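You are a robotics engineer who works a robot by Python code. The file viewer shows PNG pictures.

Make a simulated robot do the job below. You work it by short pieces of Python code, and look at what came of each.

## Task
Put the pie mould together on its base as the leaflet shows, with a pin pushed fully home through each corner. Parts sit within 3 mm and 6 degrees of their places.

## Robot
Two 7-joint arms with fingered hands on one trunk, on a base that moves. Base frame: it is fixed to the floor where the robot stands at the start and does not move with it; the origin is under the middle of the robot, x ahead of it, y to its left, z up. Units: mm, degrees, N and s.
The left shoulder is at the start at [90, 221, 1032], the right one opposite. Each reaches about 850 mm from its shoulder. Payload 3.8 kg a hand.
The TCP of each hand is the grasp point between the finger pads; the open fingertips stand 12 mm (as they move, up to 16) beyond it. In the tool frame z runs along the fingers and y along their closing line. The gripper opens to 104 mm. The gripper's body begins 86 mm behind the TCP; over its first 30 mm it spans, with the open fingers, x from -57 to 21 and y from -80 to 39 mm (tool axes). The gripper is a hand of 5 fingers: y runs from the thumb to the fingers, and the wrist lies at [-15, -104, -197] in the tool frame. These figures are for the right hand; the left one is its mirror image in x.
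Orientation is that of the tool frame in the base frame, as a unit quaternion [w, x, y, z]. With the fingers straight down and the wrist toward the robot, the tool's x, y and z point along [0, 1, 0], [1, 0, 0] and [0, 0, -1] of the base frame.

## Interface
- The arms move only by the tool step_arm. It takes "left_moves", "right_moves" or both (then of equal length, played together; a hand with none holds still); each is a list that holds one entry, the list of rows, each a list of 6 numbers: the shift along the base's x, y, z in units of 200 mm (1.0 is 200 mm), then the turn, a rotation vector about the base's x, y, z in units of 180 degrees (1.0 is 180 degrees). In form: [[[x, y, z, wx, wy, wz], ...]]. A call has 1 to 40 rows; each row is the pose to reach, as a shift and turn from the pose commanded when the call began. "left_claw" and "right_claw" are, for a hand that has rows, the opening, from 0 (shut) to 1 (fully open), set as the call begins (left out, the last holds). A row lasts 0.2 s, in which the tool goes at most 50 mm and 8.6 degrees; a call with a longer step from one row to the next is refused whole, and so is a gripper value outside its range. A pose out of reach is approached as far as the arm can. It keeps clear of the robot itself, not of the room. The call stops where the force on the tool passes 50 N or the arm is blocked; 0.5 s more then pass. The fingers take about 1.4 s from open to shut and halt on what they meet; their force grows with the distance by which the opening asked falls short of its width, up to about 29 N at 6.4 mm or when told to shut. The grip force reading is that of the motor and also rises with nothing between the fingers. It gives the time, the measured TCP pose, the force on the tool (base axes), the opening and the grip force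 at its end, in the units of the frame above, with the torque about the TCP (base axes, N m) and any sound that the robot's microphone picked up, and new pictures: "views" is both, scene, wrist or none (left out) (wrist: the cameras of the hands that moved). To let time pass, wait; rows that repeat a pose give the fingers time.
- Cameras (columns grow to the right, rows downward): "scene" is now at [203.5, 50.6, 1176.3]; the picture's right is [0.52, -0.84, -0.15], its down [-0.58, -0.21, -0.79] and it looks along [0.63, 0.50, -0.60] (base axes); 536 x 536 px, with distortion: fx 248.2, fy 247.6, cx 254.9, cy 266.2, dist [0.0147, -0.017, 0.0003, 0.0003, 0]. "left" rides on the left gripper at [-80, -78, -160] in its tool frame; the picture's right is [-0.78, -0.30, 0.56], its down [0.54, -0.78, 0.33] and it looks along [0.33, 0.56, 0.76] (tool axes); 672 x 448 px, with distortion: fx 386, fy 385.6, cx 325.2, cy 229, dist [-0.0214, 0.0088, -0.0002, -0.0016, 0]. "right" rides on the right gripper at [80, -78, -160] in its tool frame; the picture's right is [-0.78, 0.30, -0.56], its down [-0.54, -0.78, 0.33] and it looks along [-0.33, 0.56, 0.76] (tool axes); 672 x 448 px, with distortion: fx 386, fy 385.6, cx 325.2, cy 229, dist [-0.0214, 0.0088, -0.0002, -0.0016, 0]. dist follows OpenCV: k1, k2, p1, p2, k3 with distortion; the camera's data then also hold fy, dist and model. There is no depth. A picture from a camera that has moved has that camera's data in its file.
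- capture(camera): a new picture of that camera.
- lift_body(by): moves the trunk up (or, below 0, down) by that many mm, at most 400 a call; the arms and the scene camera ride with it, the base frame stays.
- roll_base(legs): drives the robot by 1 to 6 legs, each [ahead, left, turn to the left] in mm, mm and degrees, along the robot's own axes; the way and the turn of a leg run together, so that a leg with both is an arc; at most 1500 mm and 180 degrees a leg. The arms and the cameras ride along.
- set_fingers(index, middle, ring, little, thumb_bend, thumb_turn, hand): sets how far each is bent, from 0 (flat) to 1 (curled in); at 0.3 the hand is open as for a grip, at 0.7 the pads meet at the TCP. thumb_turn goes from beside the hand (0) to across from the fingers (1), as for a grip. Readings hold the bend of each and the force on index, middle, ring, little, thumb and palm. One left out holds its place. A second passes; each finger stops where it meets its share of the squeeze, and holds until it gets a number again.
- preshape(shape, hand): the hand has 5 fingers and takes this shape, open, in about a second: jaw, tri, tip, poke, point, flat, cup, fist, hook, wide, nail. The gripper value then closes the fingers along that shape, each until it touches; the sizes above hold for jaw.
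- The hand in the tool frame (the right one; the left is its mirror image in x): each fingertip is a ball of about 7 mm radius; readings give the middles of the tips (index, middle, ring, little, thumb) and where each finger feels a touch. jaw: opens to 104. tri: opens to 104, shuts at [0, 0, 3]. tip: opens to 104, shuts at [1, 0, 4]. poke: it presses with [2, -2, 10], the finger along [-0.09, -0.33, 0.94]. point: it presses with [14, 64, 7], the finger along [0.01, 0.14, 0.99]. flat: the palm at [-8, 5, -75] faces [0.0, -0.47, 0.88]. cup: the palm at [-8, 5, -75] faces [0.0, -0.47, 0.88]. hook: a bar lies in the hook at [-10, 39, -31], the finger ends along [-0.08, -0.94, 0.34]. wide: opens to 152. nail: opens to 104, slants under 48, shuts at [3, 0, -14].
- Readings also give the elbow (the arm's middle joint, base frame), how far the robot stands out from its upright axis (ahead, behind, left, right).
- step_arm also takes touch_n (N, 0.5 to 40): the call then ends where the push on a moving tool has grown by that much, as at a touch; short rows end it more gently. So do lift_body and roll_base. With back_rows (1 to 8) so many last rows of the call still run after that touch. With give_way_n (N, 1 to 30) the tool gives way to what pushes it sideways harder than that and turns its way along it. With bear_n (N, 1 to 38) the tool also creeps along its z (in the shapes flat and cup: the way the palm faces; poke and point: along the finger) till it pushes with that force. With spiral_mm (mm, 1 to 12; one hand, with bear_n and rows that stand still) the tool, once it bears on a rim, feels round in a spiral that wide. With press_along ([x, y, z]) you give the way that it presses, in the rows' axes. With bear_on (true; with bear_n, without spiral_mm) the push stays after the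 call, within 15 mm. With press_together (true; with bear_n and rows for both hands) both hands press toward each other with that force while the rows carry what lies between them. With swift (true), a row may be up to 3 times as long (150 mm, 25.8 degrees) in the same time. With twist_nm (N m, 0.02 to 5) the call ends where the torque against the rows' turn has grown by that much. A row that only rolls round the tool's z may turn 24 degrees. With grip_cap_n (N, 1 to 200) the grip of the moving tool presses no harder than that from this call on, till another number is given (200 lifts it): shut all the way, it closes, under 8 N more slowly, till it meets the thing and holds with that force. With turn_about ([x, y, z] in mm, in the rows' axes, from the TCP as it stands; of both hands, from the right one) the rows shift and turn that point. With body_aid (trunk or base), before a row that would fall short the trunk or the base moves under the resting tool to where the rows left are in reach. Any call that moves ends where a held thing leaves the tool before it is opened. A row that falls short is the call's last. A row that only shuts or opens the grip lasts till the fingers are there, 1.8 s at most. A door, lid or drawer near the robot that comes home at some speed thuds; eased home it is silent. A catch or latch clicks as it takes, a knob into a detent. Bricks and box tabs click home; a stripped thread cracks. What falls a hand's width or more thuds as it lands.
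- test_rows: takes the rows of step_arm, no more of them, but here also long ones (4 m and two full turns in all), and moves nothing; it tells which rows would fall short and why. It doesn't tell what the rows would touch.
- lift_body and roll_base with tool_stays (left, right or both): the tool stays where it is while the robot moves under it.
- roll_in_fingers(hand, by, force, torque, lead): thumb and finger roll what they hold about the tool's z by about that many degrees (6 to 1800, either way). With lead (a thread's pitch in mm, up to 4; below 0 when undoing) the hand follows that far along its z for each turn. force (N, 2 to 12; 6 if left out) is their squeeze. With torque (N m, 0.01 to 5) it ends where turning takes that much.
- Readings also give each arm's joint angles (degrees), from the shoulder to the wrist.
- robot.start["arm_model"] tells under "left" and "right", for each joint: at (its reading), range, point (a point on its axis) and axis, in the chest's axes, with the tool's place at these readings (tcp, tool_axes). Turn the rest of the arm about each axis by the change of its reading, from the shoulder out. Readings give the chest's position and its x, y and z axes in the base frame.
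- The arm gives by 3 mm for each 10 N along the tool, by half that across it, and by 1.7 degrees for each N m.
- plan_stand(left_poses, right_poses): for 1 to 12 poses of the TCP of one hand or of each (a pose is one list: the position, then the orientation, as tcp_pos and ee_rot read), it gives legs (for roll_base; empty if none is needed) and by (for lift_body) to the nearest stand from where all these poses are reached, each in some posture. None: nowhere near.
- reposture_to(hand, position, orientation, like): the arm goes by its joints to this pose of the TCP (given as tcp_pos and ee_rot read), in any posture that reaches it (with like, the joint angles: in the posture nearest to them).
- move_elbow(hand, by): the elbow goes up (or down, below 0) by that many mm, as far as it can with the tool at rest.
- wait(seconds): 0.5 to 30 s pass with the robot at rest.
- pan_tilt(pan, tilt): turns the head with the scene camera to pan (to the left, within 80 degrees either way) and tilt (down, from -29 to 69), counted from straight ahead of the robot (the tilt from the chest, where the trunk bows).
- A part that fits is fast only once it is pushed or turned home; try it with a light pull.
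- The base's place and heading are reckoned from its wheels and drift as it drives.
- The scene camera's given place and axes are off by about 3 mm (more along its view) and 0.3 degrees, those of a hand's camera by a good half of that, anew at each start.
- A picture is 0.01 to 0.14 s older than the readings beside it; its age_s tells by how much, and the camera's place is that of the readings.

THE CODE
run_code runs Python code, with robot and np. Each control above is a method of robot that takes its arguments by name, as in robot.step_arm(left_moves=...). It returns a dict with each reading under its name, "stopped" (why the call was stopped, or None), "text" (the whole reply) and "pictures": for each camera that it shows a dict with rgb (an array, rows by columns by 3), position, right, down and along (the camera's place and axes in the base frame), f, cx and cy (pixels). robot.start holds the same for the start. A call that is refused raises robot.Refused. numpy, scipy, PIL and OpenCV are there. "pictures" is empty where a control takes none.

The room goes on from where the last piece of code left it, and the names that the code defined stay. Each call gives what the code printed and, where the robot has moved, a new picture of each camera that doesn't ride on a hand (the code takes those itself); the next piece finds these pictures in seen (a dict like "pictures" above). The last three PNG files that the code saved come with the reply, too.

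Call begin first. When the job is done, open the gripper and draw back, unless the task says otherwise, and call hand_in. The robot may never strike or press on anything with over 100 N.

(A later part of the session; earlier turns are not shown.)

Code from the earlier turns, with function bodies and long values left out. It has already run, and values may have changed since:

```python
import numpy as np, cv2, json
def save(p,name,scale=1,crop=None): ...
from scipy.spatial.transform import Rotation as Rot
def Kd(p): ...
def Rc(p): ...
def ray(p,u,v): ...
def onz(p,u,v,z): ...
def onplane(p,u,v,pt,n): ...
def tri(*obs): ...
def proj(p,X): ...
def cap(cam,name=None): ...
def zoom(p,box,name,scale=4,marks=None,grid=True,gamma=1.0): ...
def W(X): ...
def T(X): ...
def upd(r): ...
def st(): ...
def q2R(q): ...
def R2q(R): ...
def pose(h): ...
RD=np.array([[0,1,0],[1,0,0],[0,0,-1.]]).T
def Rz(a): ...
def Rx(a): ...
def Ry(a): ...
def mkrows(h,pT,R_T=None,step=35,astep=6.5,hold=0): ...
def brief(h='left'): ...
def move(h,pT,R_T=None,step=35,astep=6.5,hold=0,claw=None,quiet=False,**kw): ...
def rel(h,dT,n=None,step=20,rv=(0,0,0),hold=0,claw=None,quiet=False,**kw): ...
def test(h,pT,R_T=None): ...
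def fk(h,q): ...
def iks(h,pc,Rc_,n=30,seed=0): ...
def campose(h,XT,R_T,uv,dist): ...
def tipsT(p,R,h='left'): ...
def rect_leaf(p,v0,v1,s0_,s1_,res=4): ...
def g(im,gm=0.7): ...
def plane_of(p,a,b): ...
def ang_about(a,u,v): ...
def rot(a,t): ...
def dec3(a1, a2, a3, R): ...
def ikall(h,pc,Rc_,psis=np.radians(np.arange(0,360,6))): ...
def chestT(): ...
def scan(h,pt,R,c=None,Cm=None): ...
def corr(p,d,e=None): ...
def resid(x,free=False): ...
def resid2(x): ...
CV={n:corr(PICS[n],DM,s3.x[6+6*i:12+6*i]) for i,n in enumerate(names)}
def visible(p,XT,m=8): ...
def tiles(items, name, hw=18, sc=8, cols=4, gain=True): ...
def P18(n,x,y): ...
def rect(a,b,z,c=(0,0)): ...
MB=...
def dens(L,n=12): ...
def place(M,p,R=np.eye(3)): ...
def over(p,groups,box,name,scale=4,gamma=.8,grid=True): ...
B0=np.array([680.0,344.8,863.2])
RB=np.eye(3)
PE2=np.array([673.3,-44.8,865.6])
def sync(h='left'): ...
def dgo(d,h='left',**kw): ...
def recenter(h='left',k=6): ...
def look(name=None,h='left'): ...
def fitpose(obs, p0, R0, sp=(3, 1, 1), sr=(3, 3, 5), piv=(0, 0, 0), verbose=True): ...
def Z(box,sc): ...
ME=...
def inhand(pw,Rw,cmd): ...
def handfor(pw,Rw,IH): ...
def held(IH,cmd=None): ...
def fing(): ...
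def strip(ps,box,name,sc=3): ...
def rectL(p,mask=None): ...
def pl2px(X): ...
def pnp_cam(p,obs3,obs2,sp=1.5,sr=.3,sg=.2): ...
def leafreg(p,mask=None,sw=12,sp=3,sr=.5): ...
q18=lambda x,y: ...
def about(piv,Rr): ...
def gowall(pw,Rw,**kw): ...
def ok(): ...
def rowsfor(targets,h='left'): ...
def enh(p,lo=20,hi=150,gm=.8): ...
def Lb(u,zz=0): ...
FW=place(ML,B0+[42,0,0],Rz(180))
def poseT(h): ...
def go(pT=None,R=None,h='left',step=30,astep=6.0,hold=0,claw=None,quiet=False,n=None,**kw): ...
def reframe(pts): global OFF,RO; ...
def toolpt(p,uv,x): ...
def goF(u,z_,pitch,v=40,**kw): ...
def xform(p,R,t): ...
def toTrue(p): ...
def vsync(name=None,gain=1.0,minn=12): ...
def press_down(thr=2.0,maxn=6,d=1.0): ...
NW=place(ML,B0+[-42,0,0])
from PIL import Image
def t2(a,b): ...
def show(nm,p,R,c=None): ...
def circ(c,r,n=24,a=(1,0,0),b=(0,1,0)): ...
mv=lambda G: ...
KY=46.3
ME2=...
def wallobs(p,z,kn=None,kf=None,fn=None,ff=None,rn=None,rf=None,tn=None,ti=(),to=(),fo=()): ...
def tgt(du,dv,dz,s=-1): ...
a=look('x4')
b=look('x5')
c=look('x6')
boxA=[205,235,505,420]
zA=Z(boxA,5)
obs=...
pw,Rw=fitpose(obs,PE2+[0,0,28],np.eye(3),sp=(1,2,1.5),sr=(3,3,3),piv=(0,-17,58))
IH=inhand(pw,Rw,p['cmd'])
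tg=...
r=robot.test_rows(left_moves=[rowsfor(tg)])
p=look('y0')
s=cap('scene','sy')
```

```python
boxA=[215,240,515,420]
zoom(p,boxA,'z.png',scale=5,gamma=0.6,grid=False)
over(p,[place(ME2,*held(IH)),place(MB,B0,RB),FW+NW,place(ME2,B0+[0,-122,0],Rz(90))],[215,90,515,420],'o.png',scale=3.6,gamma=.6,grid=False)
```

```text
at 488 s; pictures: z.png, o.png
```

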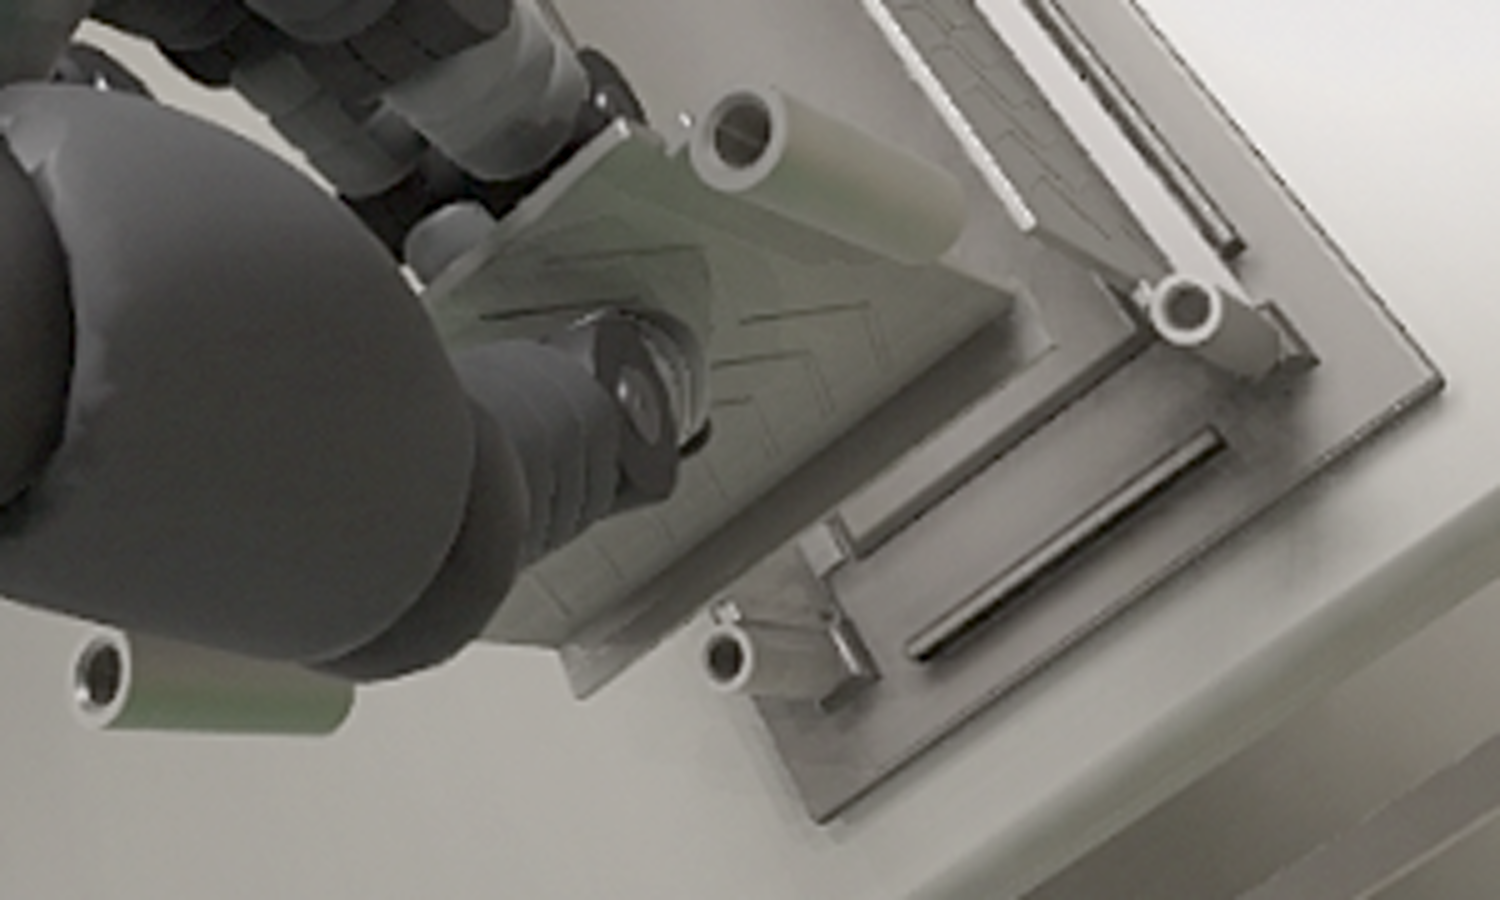

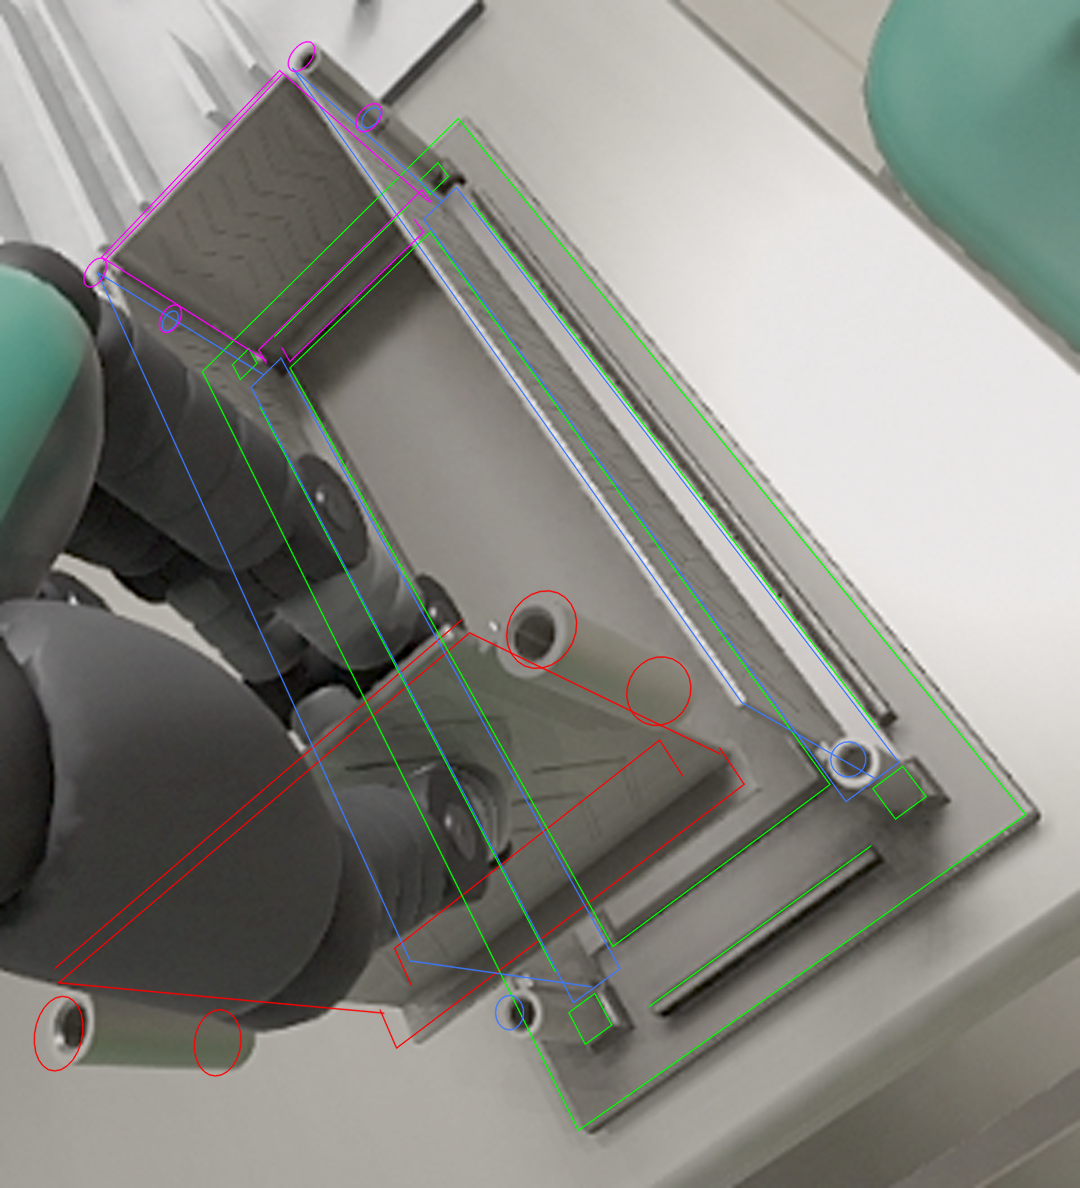

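```python
zA=Z(boxA,5);zB=Z([215,90],3.6)
obs=wallobs(p,zA,kn=(738,140),kf=(100,677),fn=(1057,346),ff=(580,699),rn=(1018,295),rf=(559,648),tn=(627,128),ti=[(600,137),(430,288)],to=[(600,160),(450,296)])
pw0,Rw0=held(IH,p['cmd'])
pw,Rw=fitpose(obs,pw0,Rw0,sp=(1,2,2),sr=(5,5,4),piv=(0,-17,58)); print(pw,Rot.from_matrix(Rw).as_euler('ZYX',degrees=True))
obsb=[(p,'p',(-64.2,144.2,0),zA(1437,379)),(p,'p',(64.2,144.2,0),zA(818,819)),(p,'p',(-64.2,-144.2,0),zB(464,118),.8),(p,'p',(-46.3,126,41.3),zA(1184,311)),(p,'p',(46.3,126,41.3),zA(727,657)),(p,'p',(-46.3,-126.3,75.2),zB(305,59),.6)]
pb,Rb=fitpose(obsb,B0,RB,sp=(2,2,1.5),sr=(.3,.3,.5),piv=(0,126,0)); print(pb,Rot.from_matrix(Rb).as_euler('ZYX',degrees=True))
IH=inhand(pw,Rw,p['cmd']); print(IH, Rot.from_matrix(RD@IH[1]).as_euler('ZYX',degrees=True))
over(p,[place(ME2,pw,Rw),place(MB,pb,Rb),mv(FW+NW)],boxA,'o.png',scale=5,gamma=.6,grid=False)
```

```text
dx [0.57, -0.03, -0.7, 1.79, 3.09, -1.62] sd [0.25, 0.34, 0.59, 0.2, 0.16, 0.2] res [-2.6, -2.9, -1.7, -1.0, -0.4, -1.1, -0.4, -0.3, 2.2, 0.8, 0.5, 1.0, 0.6, 0.5, 1.6, 0.8, 2.6, 0.8]
[677.4 479.4 963.5] [-91.7   1.7  -3.1]
dx [-1.27, 0.68, -2.2, -0.15, 0.46, 0.08] sd [0.23, 0.27, 0.63, 0.16, 0.22, 0.1] res [-0.5, 1.0, 0.1, 0.3, -0.7, 0.2, 1.4, -1.2, -1.3, -0.2, 0.2, 0.1]
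[678.9 345.5 861.3] [ 0.1  0.5 -0.1]
(array([13.4, -6.4, 62.8]), array([[ 0.1,  1. ,  0.1],
       [ 1. , -0.1,  0. ],
       [ 0. ,  0.1, -1. ]])) [ 6.7  2.6 -4.2]
at 488 s; pictures: o.png
```

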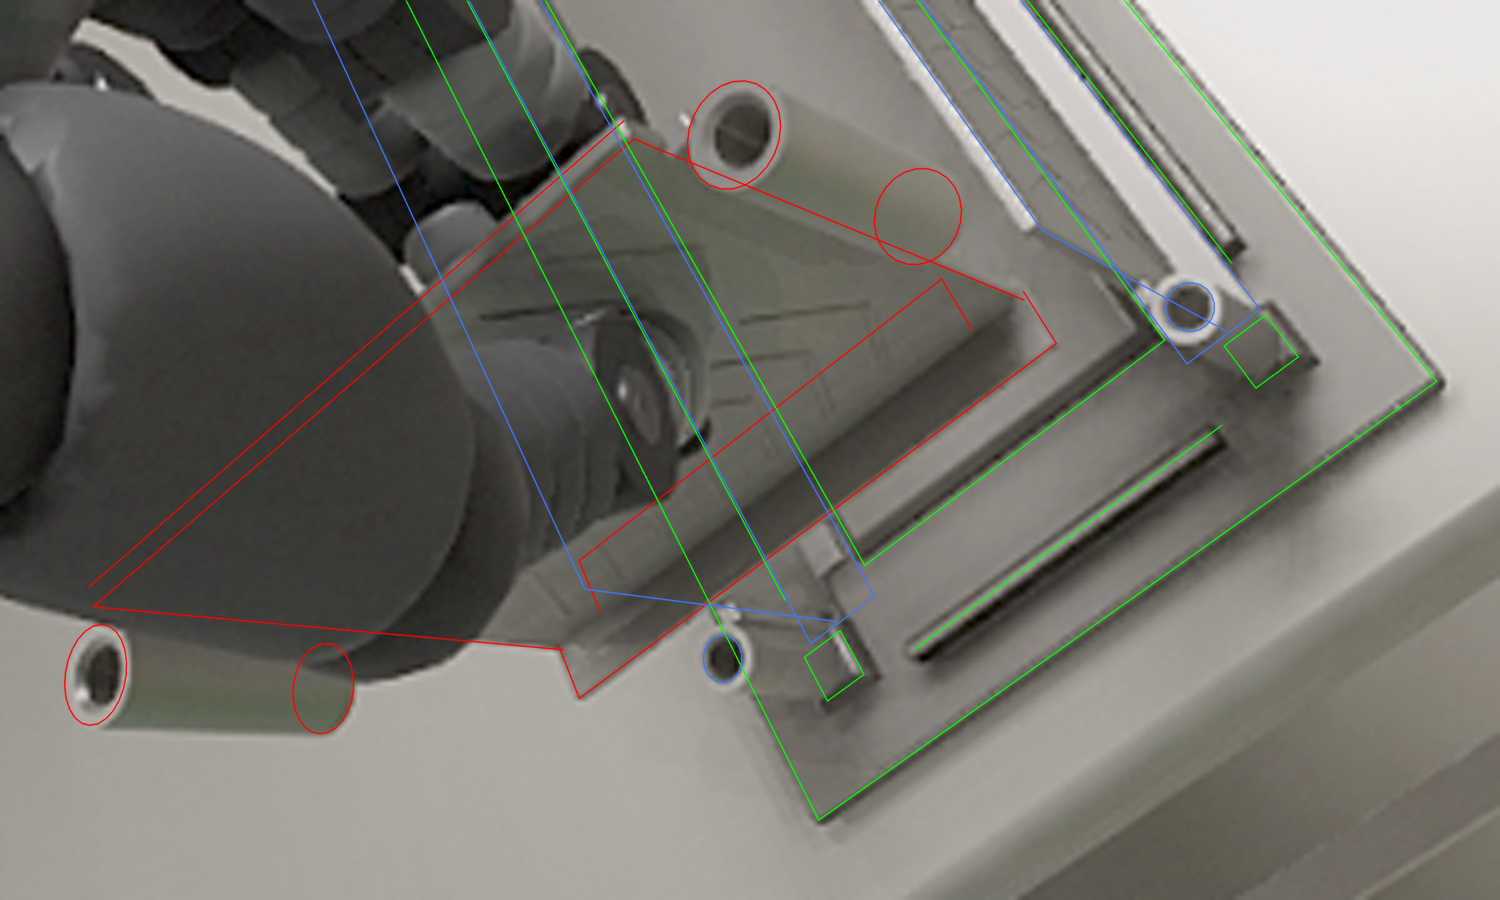

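```python
KX,KZ=-4.5,74.4
ME2=ME[:3]+[circ((KX,s*KY,KZ),5) for s in (1,-1)]+[circ((KX,s*KY,41.0),5) for s in (1,-1)]+[np.array([[1.25,-39.5,79.8],[1.25,39.5,79.8]])]
obs=wallobs(p,zA,kn=(738,140),kf=(100,677),fn=(1057,346),ff=(580,699),rn=(1018,295),rf=(559,648),tn=(627,128),ti=[(600,137),(430,288)],to=[(600,160),(450,296)])
pw,Rw=fitpose(obs,pw0,Rw0,sp=(1,2,2),sr=(5,5,4),piv=(0,-17,58)); print(pw,Rot.from_matrix(Rw).as_euler('ZYX',degrees=True))
IH=inhand(pw,Rw,p['cmd'])
gowall(*tgt(0,7,90,1),step=10,astep=2,claw=0.0,grip_cap_n=12); fing()
gowall(*tgt(0,6,49,1),step=8,hold=2,touch_n=2); fing()
p=look('y1')
boxA=[205,235,505,420]
zoom(p,boxA,'z.png',scale=5,gamma=0.6,grid=False)
over(p,[place(ME2,*held(IH)),place(MB,pb,Rb),mv(FW+NW)],boxA,'o.png',scale=5,gamma=.6,grid=False)
```

```text
dx [0.56, 0.15, -0.16, 1.8, 3.21, -1.68] sd [0.25, 0.34, 0.59, 0.2, 0.16, 0.2] res [-1.4, -1.8, -0.6, -0.6, -0.4, -1.1, -0.7, -0.1, 2.2, 0.8, 0.3, 1.1, -0.1, 0.6, 0.9, 0.2, 1.9, 0.2]
[677.3 479.5 964. ] [-91.7   1.8  -3.2]
left pT [ 660.7  473.2 1012.9] ypr [-96.4  -2.1   4. ] F [ 0.2  0.4 -0.3] M [-7. 13. 40.] w 0.0 gf 11.5 elbowT [ 371.8  484.9 1289.2] q [82.0, 64.1, -98.5, 52.0, 135.3, -87.0, -117.1] stopped: None
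    err [-0.6, 0.49, 0.53, 0.2, 0.13, 0.27] meanF 
   tips [[-6.2, 3.8, 4.2], [10.3, 2.9, 3.0], [28.1, 0.2, 1.3], [43.5, 0.8, -11.8], [-0.4, -9.6, 2.0]] F [6.5, 1.5, 1.6, 0.0, 9.4, 0.1] w 0.0 bend [0.7, 0.71, 0.71, 0.72, 0.68, 1.0]
left pT [661.4 472.  969.9] ypr [-96.4  -2.1   4. ] F [-0.9 -0.1  0. ] M [  6.  19. -10.] w 0.0 gf 12.5 elbowT [ 385.3  475.1 1277.5] q [78.7, 60.7, -102.2, 47.2, 139.3, -84.0, -122.0] stopped: None
    err [0.46, 0.32, -1.47, 0.2, 0.13, 0.27] meanF [ 0.1 -0.2 -0.8]
   tips [[-6.2, 3.8, 4.2], [10.3, 2.9, 3.0], [28.0, 0.3, -0.3], [43.5, 0.8, -11.8], [-0.4, -9.6, 2.0]] F [6.6, 1.2, 1.8, 0.0, 9.6, 0.1] w 0.0 bend [0.7, 0.71, 0.72, 0.72, 0.68, 1.0]
at 491 s; pictures: scene, z.png, o.png
```

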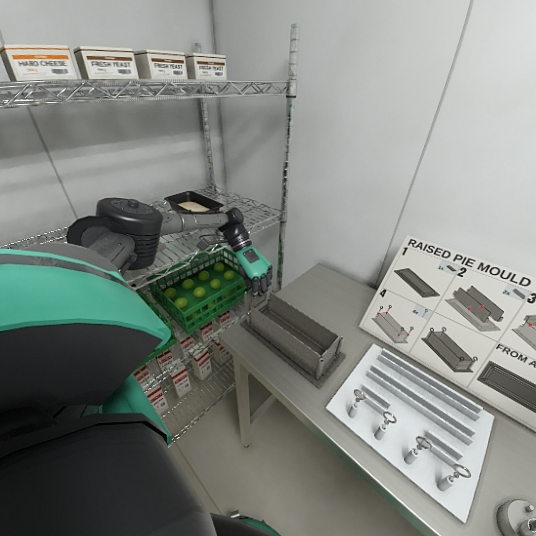

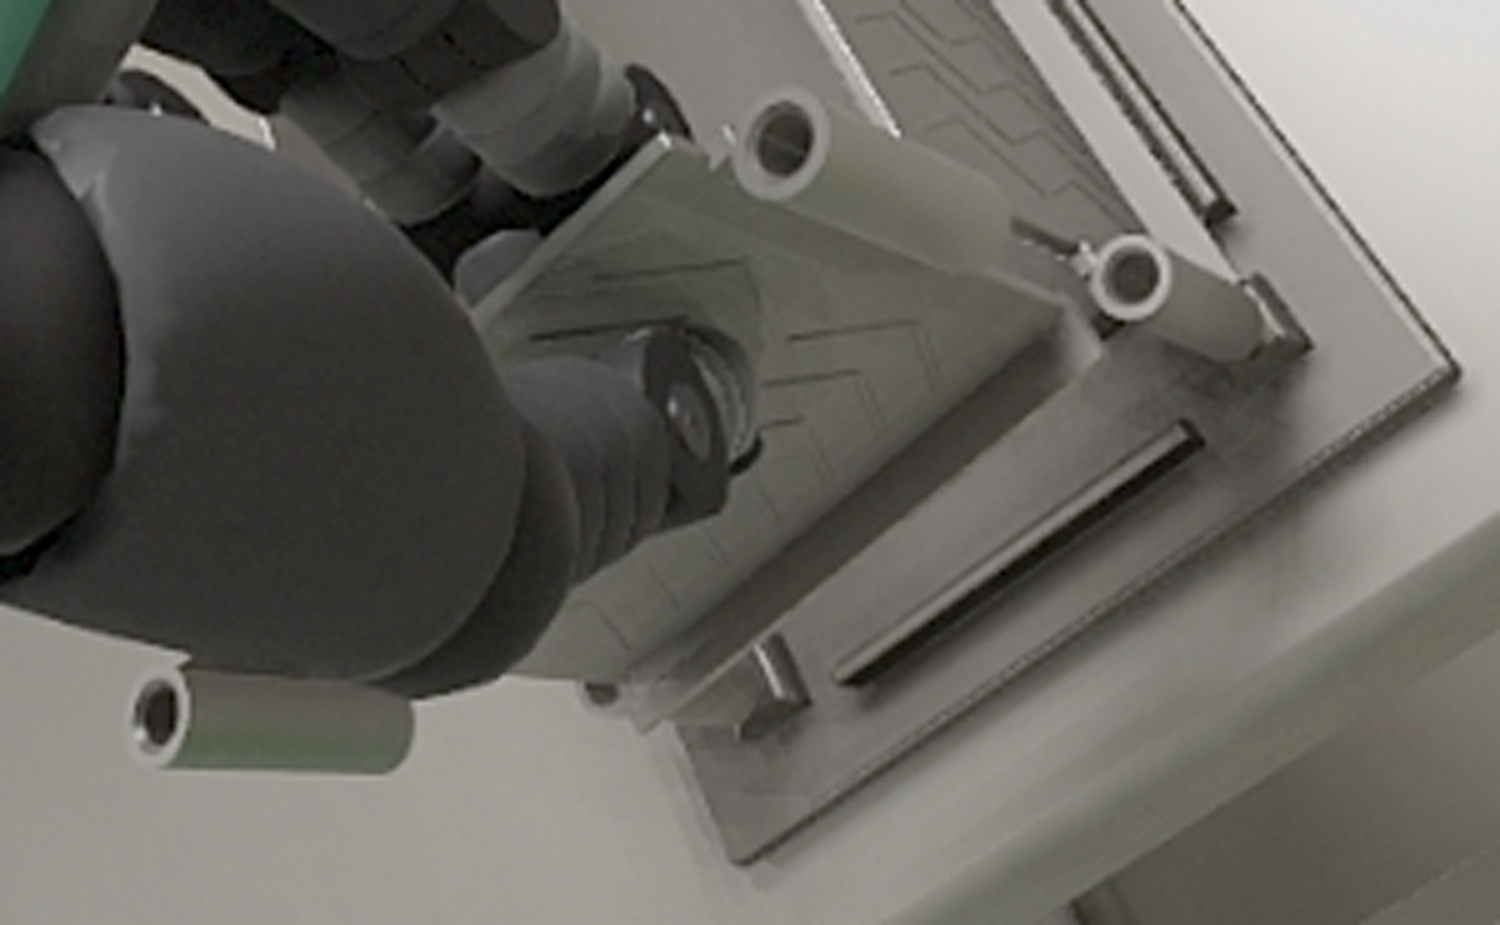

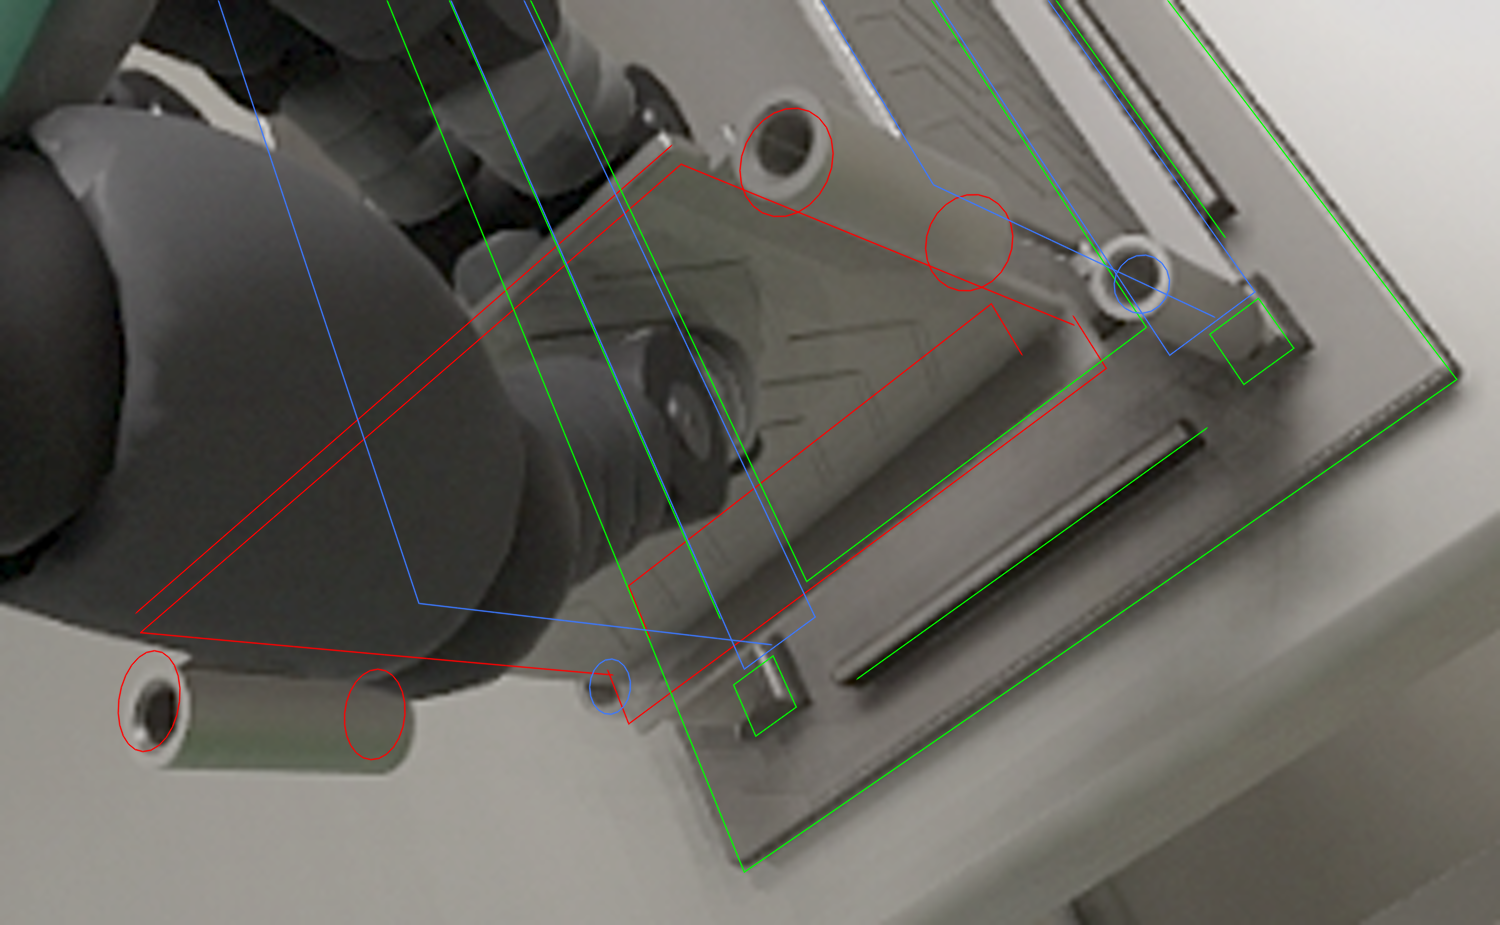

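```python
zA=Z(boxA,5)
obs=wallobs(p,zA,kn=(781,145),kf=(159,718),fn=(1103,355),ff=(640,732),rn=(1066,303),tn=(669,140),ti=[(640,152),(480,302)],to=[(640,176),(490,316)])
pw0,Rw0=held(IH,p['cmd'])
pw,Rw=fitpose(obs,pw0,Rw0,sp=(1,1,1),sr=(3,3,4),piv=(0,-17,58))
obsb=[(p,'p',(-64.2,144.2,0),zA(1454,368)),(p,'p',(64.2,144.2,0),zA(738,860)),(p,'p',(-46.3,126,41.3),zA(1132,278)),(p,'p',(46.3,126,41.3),zA(602,684),.8)]
pb,Rb=fitpose(obsb,pb,Rb,sp=(1.5,1.5,1.5),sr=(.3,.3,.4),piv=(0,126,0))
print('rel',Rb.T@(pw-pb),Rot.from_matrix(Rb.T@Rw).as_euler('ZYX',degrees=True))
IH=inhand(pw,Rw,p['cmd'])
r=gowall(*tgt(0,2.5,46,1),step=4,astep=1.5,hold=1,touch_n=2)
r=gowall(*tgt(0,1.5,32,1),step=4,hold=2,touch_n=1.5); fing()
p=look('y2')
zoom(p,boxA,'z.png',scale=5,gamma=0.6,grid=False)
over(p,[place(ME2,*held(IH)),place(MB,pb,Rb),mv(FW+NW)],boxA,'o.png',scale=5,gamma=.6,grid=False)
```

```text
dx [-0.26, -0.73, 0.15, 0.06, 0.25, 2.42] sd [0.26, 0.31, 0.49, 0.21, 0.17, 0.21] res [-1.9, -1.7, -1.1, -0.9, 0.0, -1.1, -0.6, 0.2, 1.6, 1.4, -0.0, -0.1, 0.5, 1.0, 1.3, 1.7]
dx [-0.64, -0.93, 1.63, -0.28, 0.19, -0.18] sd [0.29, 0.28, 0.71, 0.26, 0.22, 0.16] res [-0.8, 0.8, 0.3, 1.2, 0.2, -0.6, 0.9, -2.1]
rel [ -0.1 128.7  47.5] [-87.4   0.3  -0. ]
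left pT [660.7 468.9 970.9] ypr [-99.1  -3.1   4.2] F [-0.7 -0.2 -0.9] M [-22.  -4. -10.] w 0.0 gf 11.8 elbowT [ 390.6  470.9 1274.1] q [78.1, 59.2, -101.8, 45.1, 139.3, -86.3, -124.6] stopped: None
    err [-0.14, 0.37, 0.98, -0.42, 0.13, 0.2] meanF 
left pT [659.7 467.3 957.1] ypr [-99.1  -3.1   4.2] F [ 0.4  0.2 -0.5] M [ 20. -38.  20.] w 0.0 gf 11.0 elbowT [ 394.   466.7 1267. ] q [76.1, 58.0, -101.3, 43.5, 139.7, -85.6, -125.8] stopped: None
    err [-1.02, -0.2, 1.17, -0.42, 0.13, 0.2] meanF [ 0.  -0.3 -0.9]
   tips [[-6.0, 5.4, 3.4], [10.3, 2.9, 3.0], [28.0, 0.3, -0.3], [43.5, 0.8, -11.8], [-0.4, -9.6, 2.0]] F [6.6, 1.2, 1.9, 0.1, 9.6, 0.0] w 0.0 bend [0.7, 0.71, 0.72, 0.72, 0.68, 1.0]
at 493 s; pictures: scene, z.png, o.png
```

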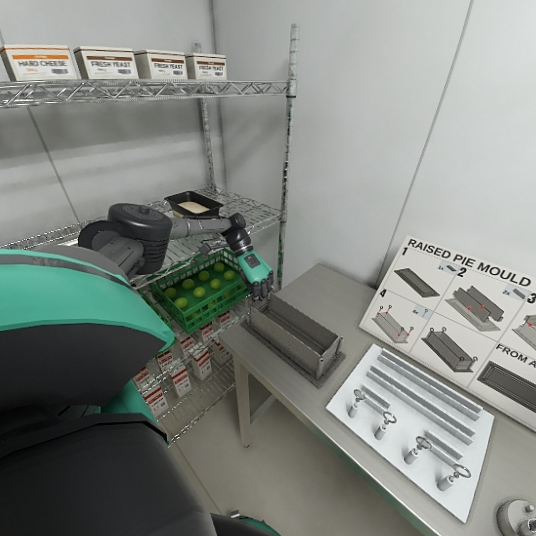

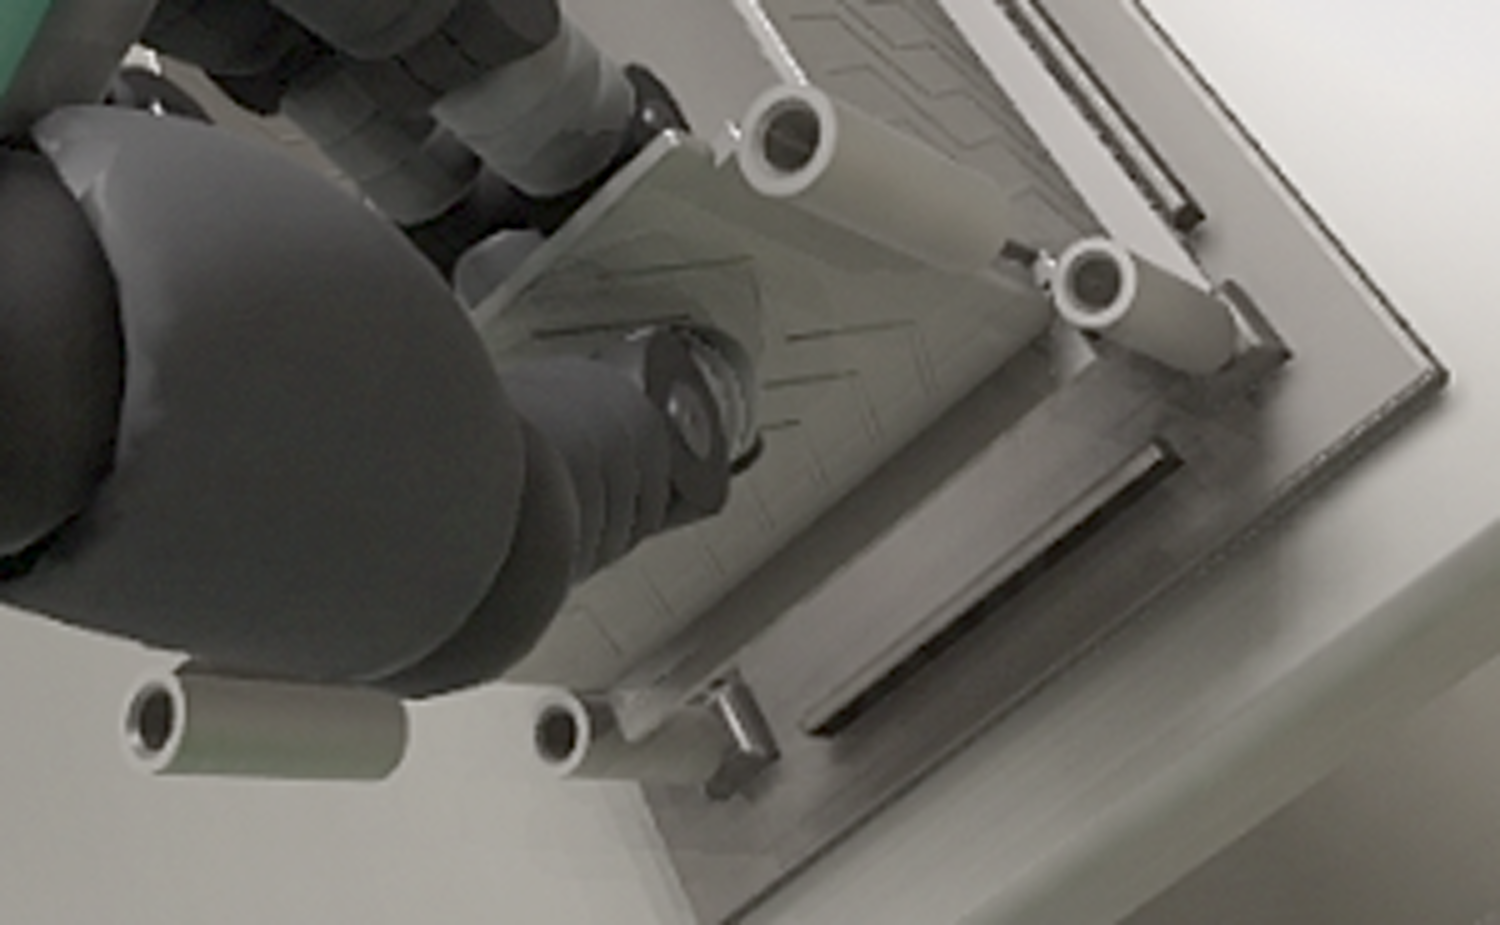

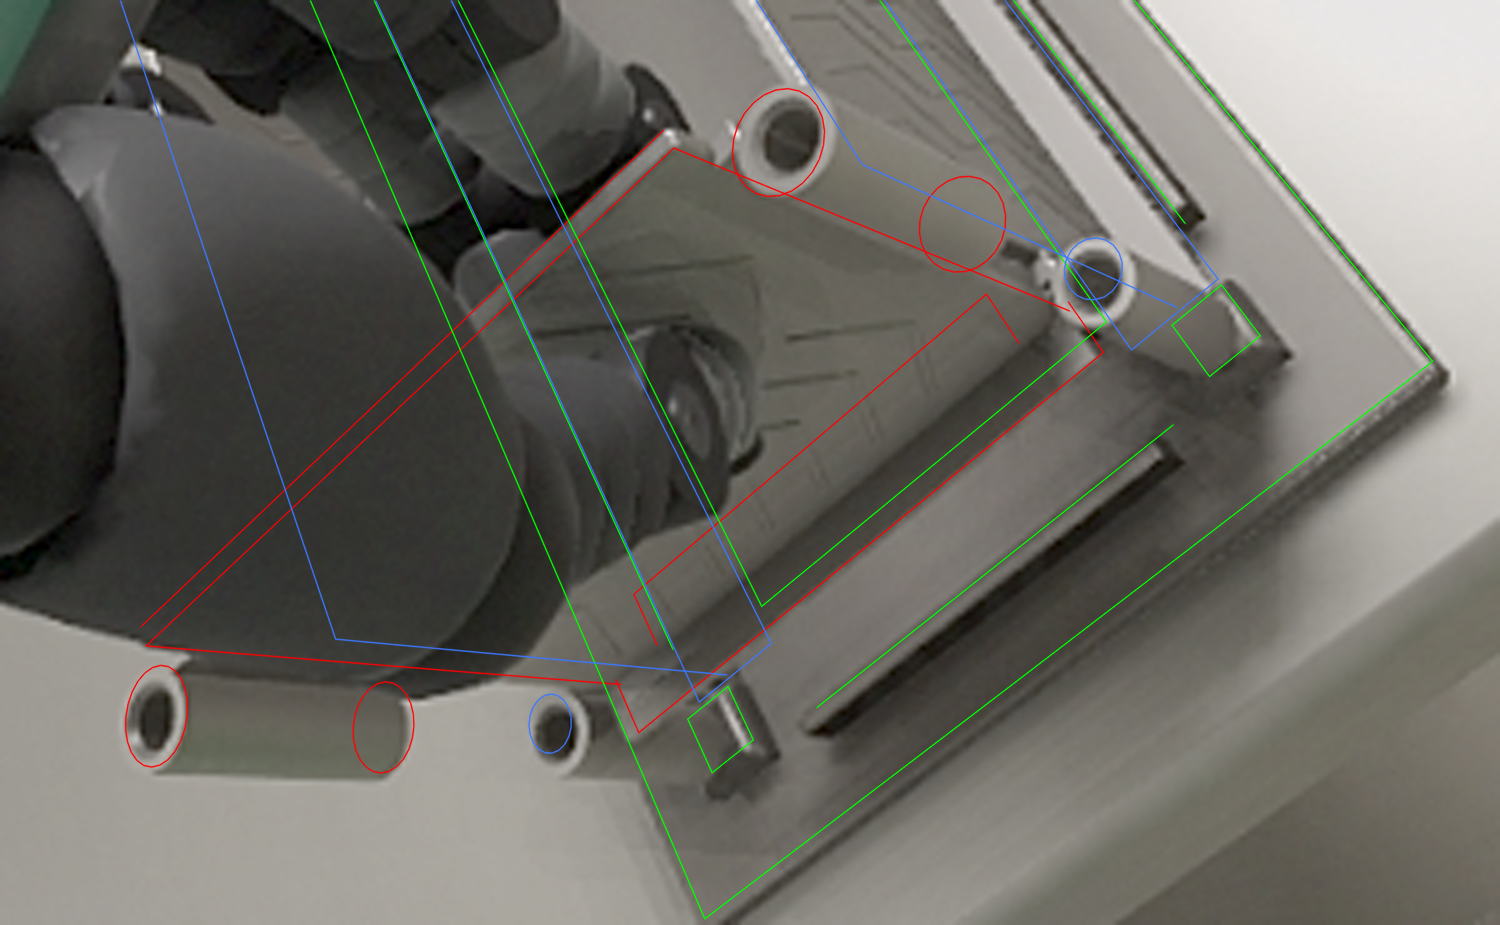

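```python
boxA=[215,240,515,435]
zoom(p,boxA,'z.png',scale=5,gamma=0.6,grid=False)
boxB=[240,50,420,200]
zoom(p,boxB,'z2.png',scale=5,gamma=0.6,grid=False)
```

```text
at 493 s; pictures: z.png, z2.png
```

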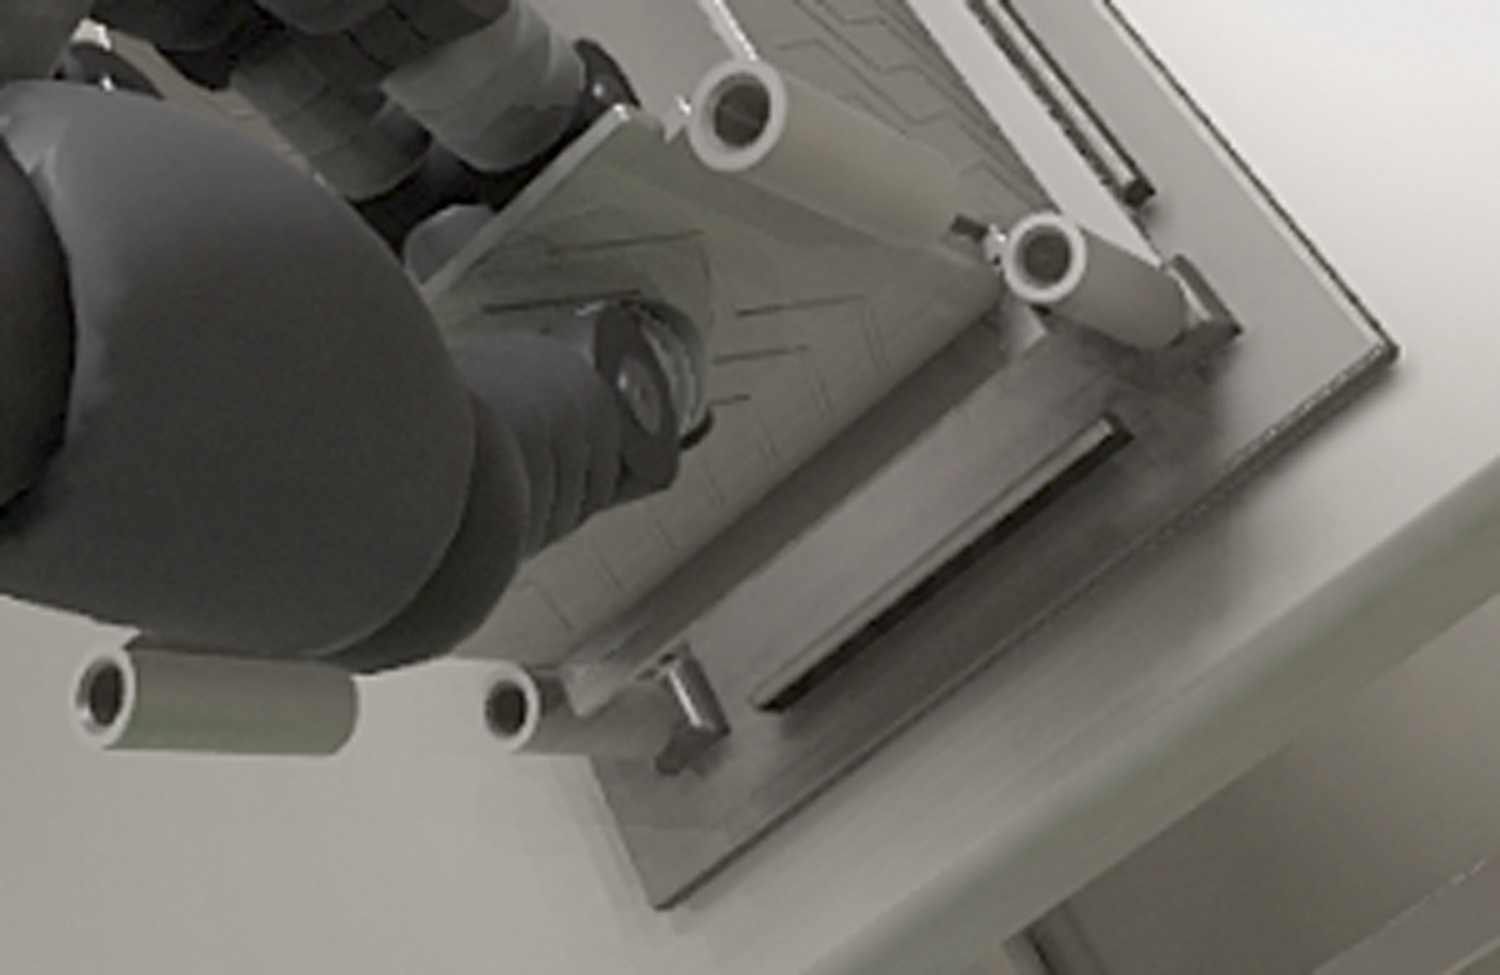

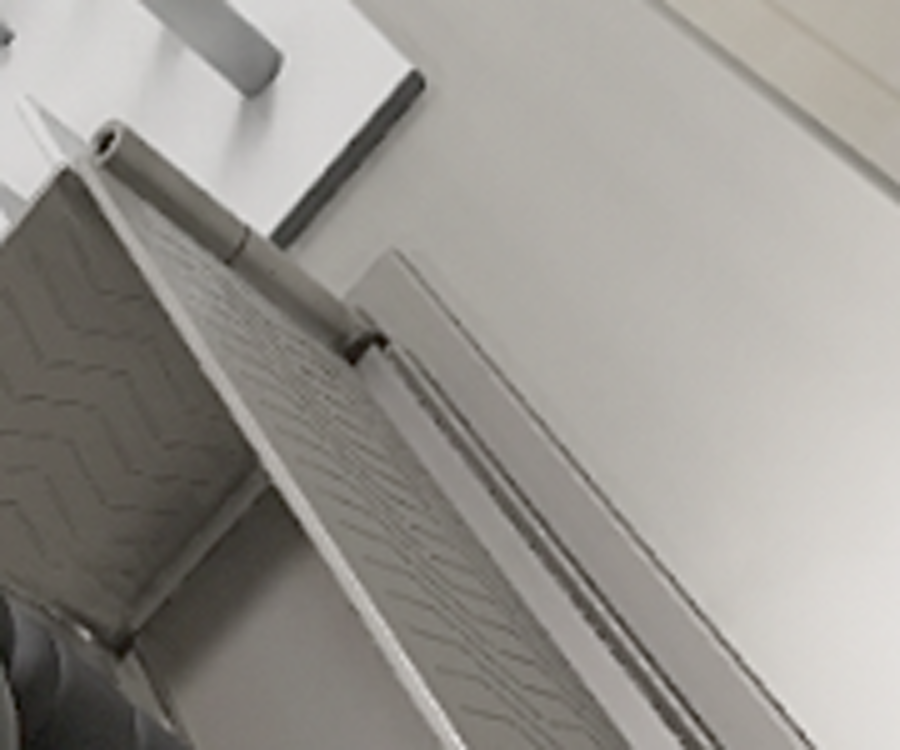

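```python
zA=Z(boxA,5);zB=Z(boxB,5)
obs=wallobs(p,zA,kn=(738,115),kf=(102,697),fn=(1047,333),ff=(577,716),tn=(623,110),ti=[(600,118),(425,281)],to=[(600,143),(440,294)],fo=[(900,450),(750,574)])
pw0,Rw0=held(IH,p['cmd'])
pw,Rw=fitpose(obs,pw0,Rw0,sp=(1,1,1),sr=(3,3,4),piv=(0,-17,58))
obsb=[(p,'p',(-64.2,144.2,0),zA(1390,346)),(p,'p',(64.2,144.2,0),zA(657,905)),(p,'p',(-46.3,126,41.3),zA(1046,258)),(p,'p',(46.3,126,41.3),zA(510,709)),(p,'p',(-64.2,-144.2,0),zB(392,249),.6),(p,'p',(-46.3,-126.3,74.4),zB(105,143),.6)]
pb,Rb=fitpose(obsb,pb,Rb,sp=(1.5,1.5,1.5),sr=(.4,.4,.4),piv=(0,126,0))
print('rel',Rb.T@(pw-pb),Rot.from_matrix(Rb.T@Rw).as_euler('ZYX',degrees=True)); print(pb,Rot.from_matrix(Rb).as_euler('ZYX',degrees=True))
IH=inhand(pw,Rw,p['cmd'])
over(p,[place(ME2,*held(IH)),place(MB,pb,Rb),mv(FW+NW)],boxA,'o.png',scale=5,gamma=.6,grid=False)
```

```text
dx [-0.22, 0.15, 0.29, -0.16, -1.35, 0.66] sd [0.25, 0.32, 0.5, 0.18, 0.17, 0.21] res [-1.9, -1.5, -1.3, -1.1, -0.3, -0.7, 0.1, -0.0, 0.7, -0.1, 0.7, 1.1, 1.2, 0.8, 0.6, 0.2]
dx [0.61, 1.44, -1.31, 0.58, -0.22, 0.2] sd [0.22, 0.23, 0.44, 0.13, 0.2, 0.09] res [-0.7, 1.3, 1.6, 0.8, 0.1, -0.6, -0.6, -1.2, -0.8, -0.6, 0.0, -0.4]
rel [  0.6 122.6  34. ] [-89.6  -0.8   1.1]
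[678.9 346.  861. ] [0.1 0.4 0.2]
at 493 s; pictures: o.png
```

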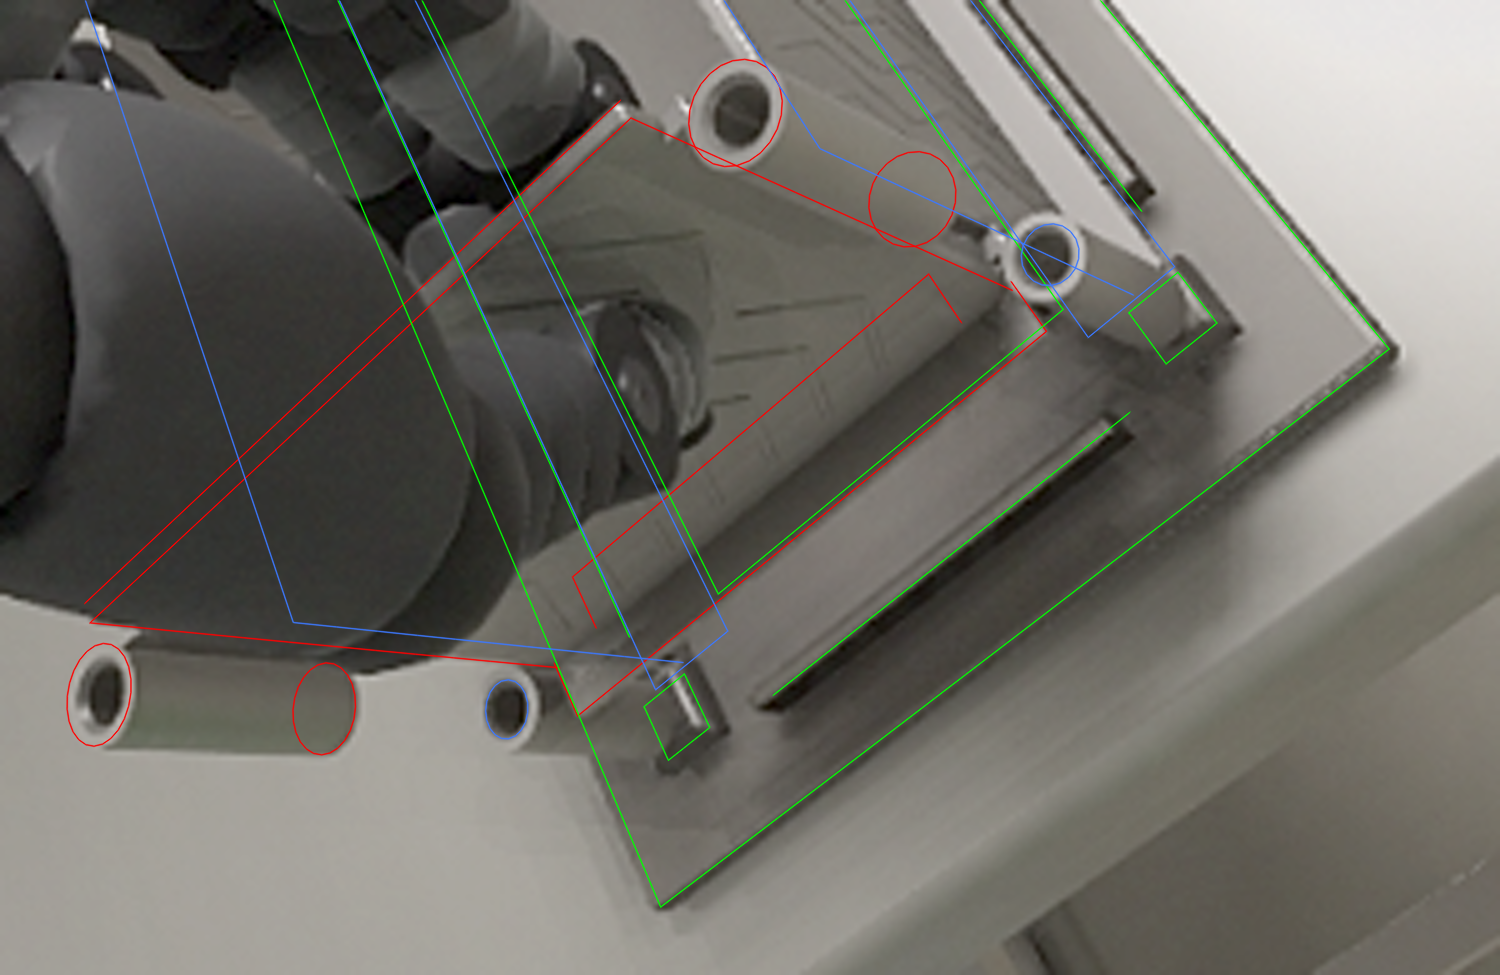

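```python
r=gowall(*tgt(0.2,1.0,30,1),n=2,hold=1,touch_n=2,quiet=True)
r=gowall(*tgt(0.2,0.8,9,1),step=4,hold=3,touch_n=1.5); fing()
p=look('y3')
zoom(p,boxA,'z.png',scale=5,gamma=0.6,grid=False)
over(p,[place(ME2,*held(IH)),place(MB,pb,Rb),mv(FW+NW)],boxA,'o.png',scale=5,gamma=.6,grid=False)
```

```text
left pT [661.  467.1 930.9] ypr [-99.6  -2.2   3. ] F [ 1.1  0.1 -0.1] M [-1. 32. 20.] w 0.0 gf 11.9 elbowT [ 407.3  452.9 1250.3] q [72.7, 53.5, -100.7, 36.9, 139.6, -86.1, -128.2] stopped: None
    err [-0.3, -0.03, -0.35, -0.07, 0.02, 0.08] meanF [-0.1 -0.  -0.9]
   tips [[-5.9, 4.4, 3.2], [10.3, 2.9, 3.0], [27.7, 1.5, 0.0], [43.5, 0.8, -11.8], [-0.4, -9.6, 2.0]] F [6.2, 2.0, 1.2, 0.0, 9.3, 0.1] w 0.0 bend [0.7, 0.71, 0.72, 0.72, 0.68, 1.0]
at 496 s; pictures: scene, z.png, o.png
```

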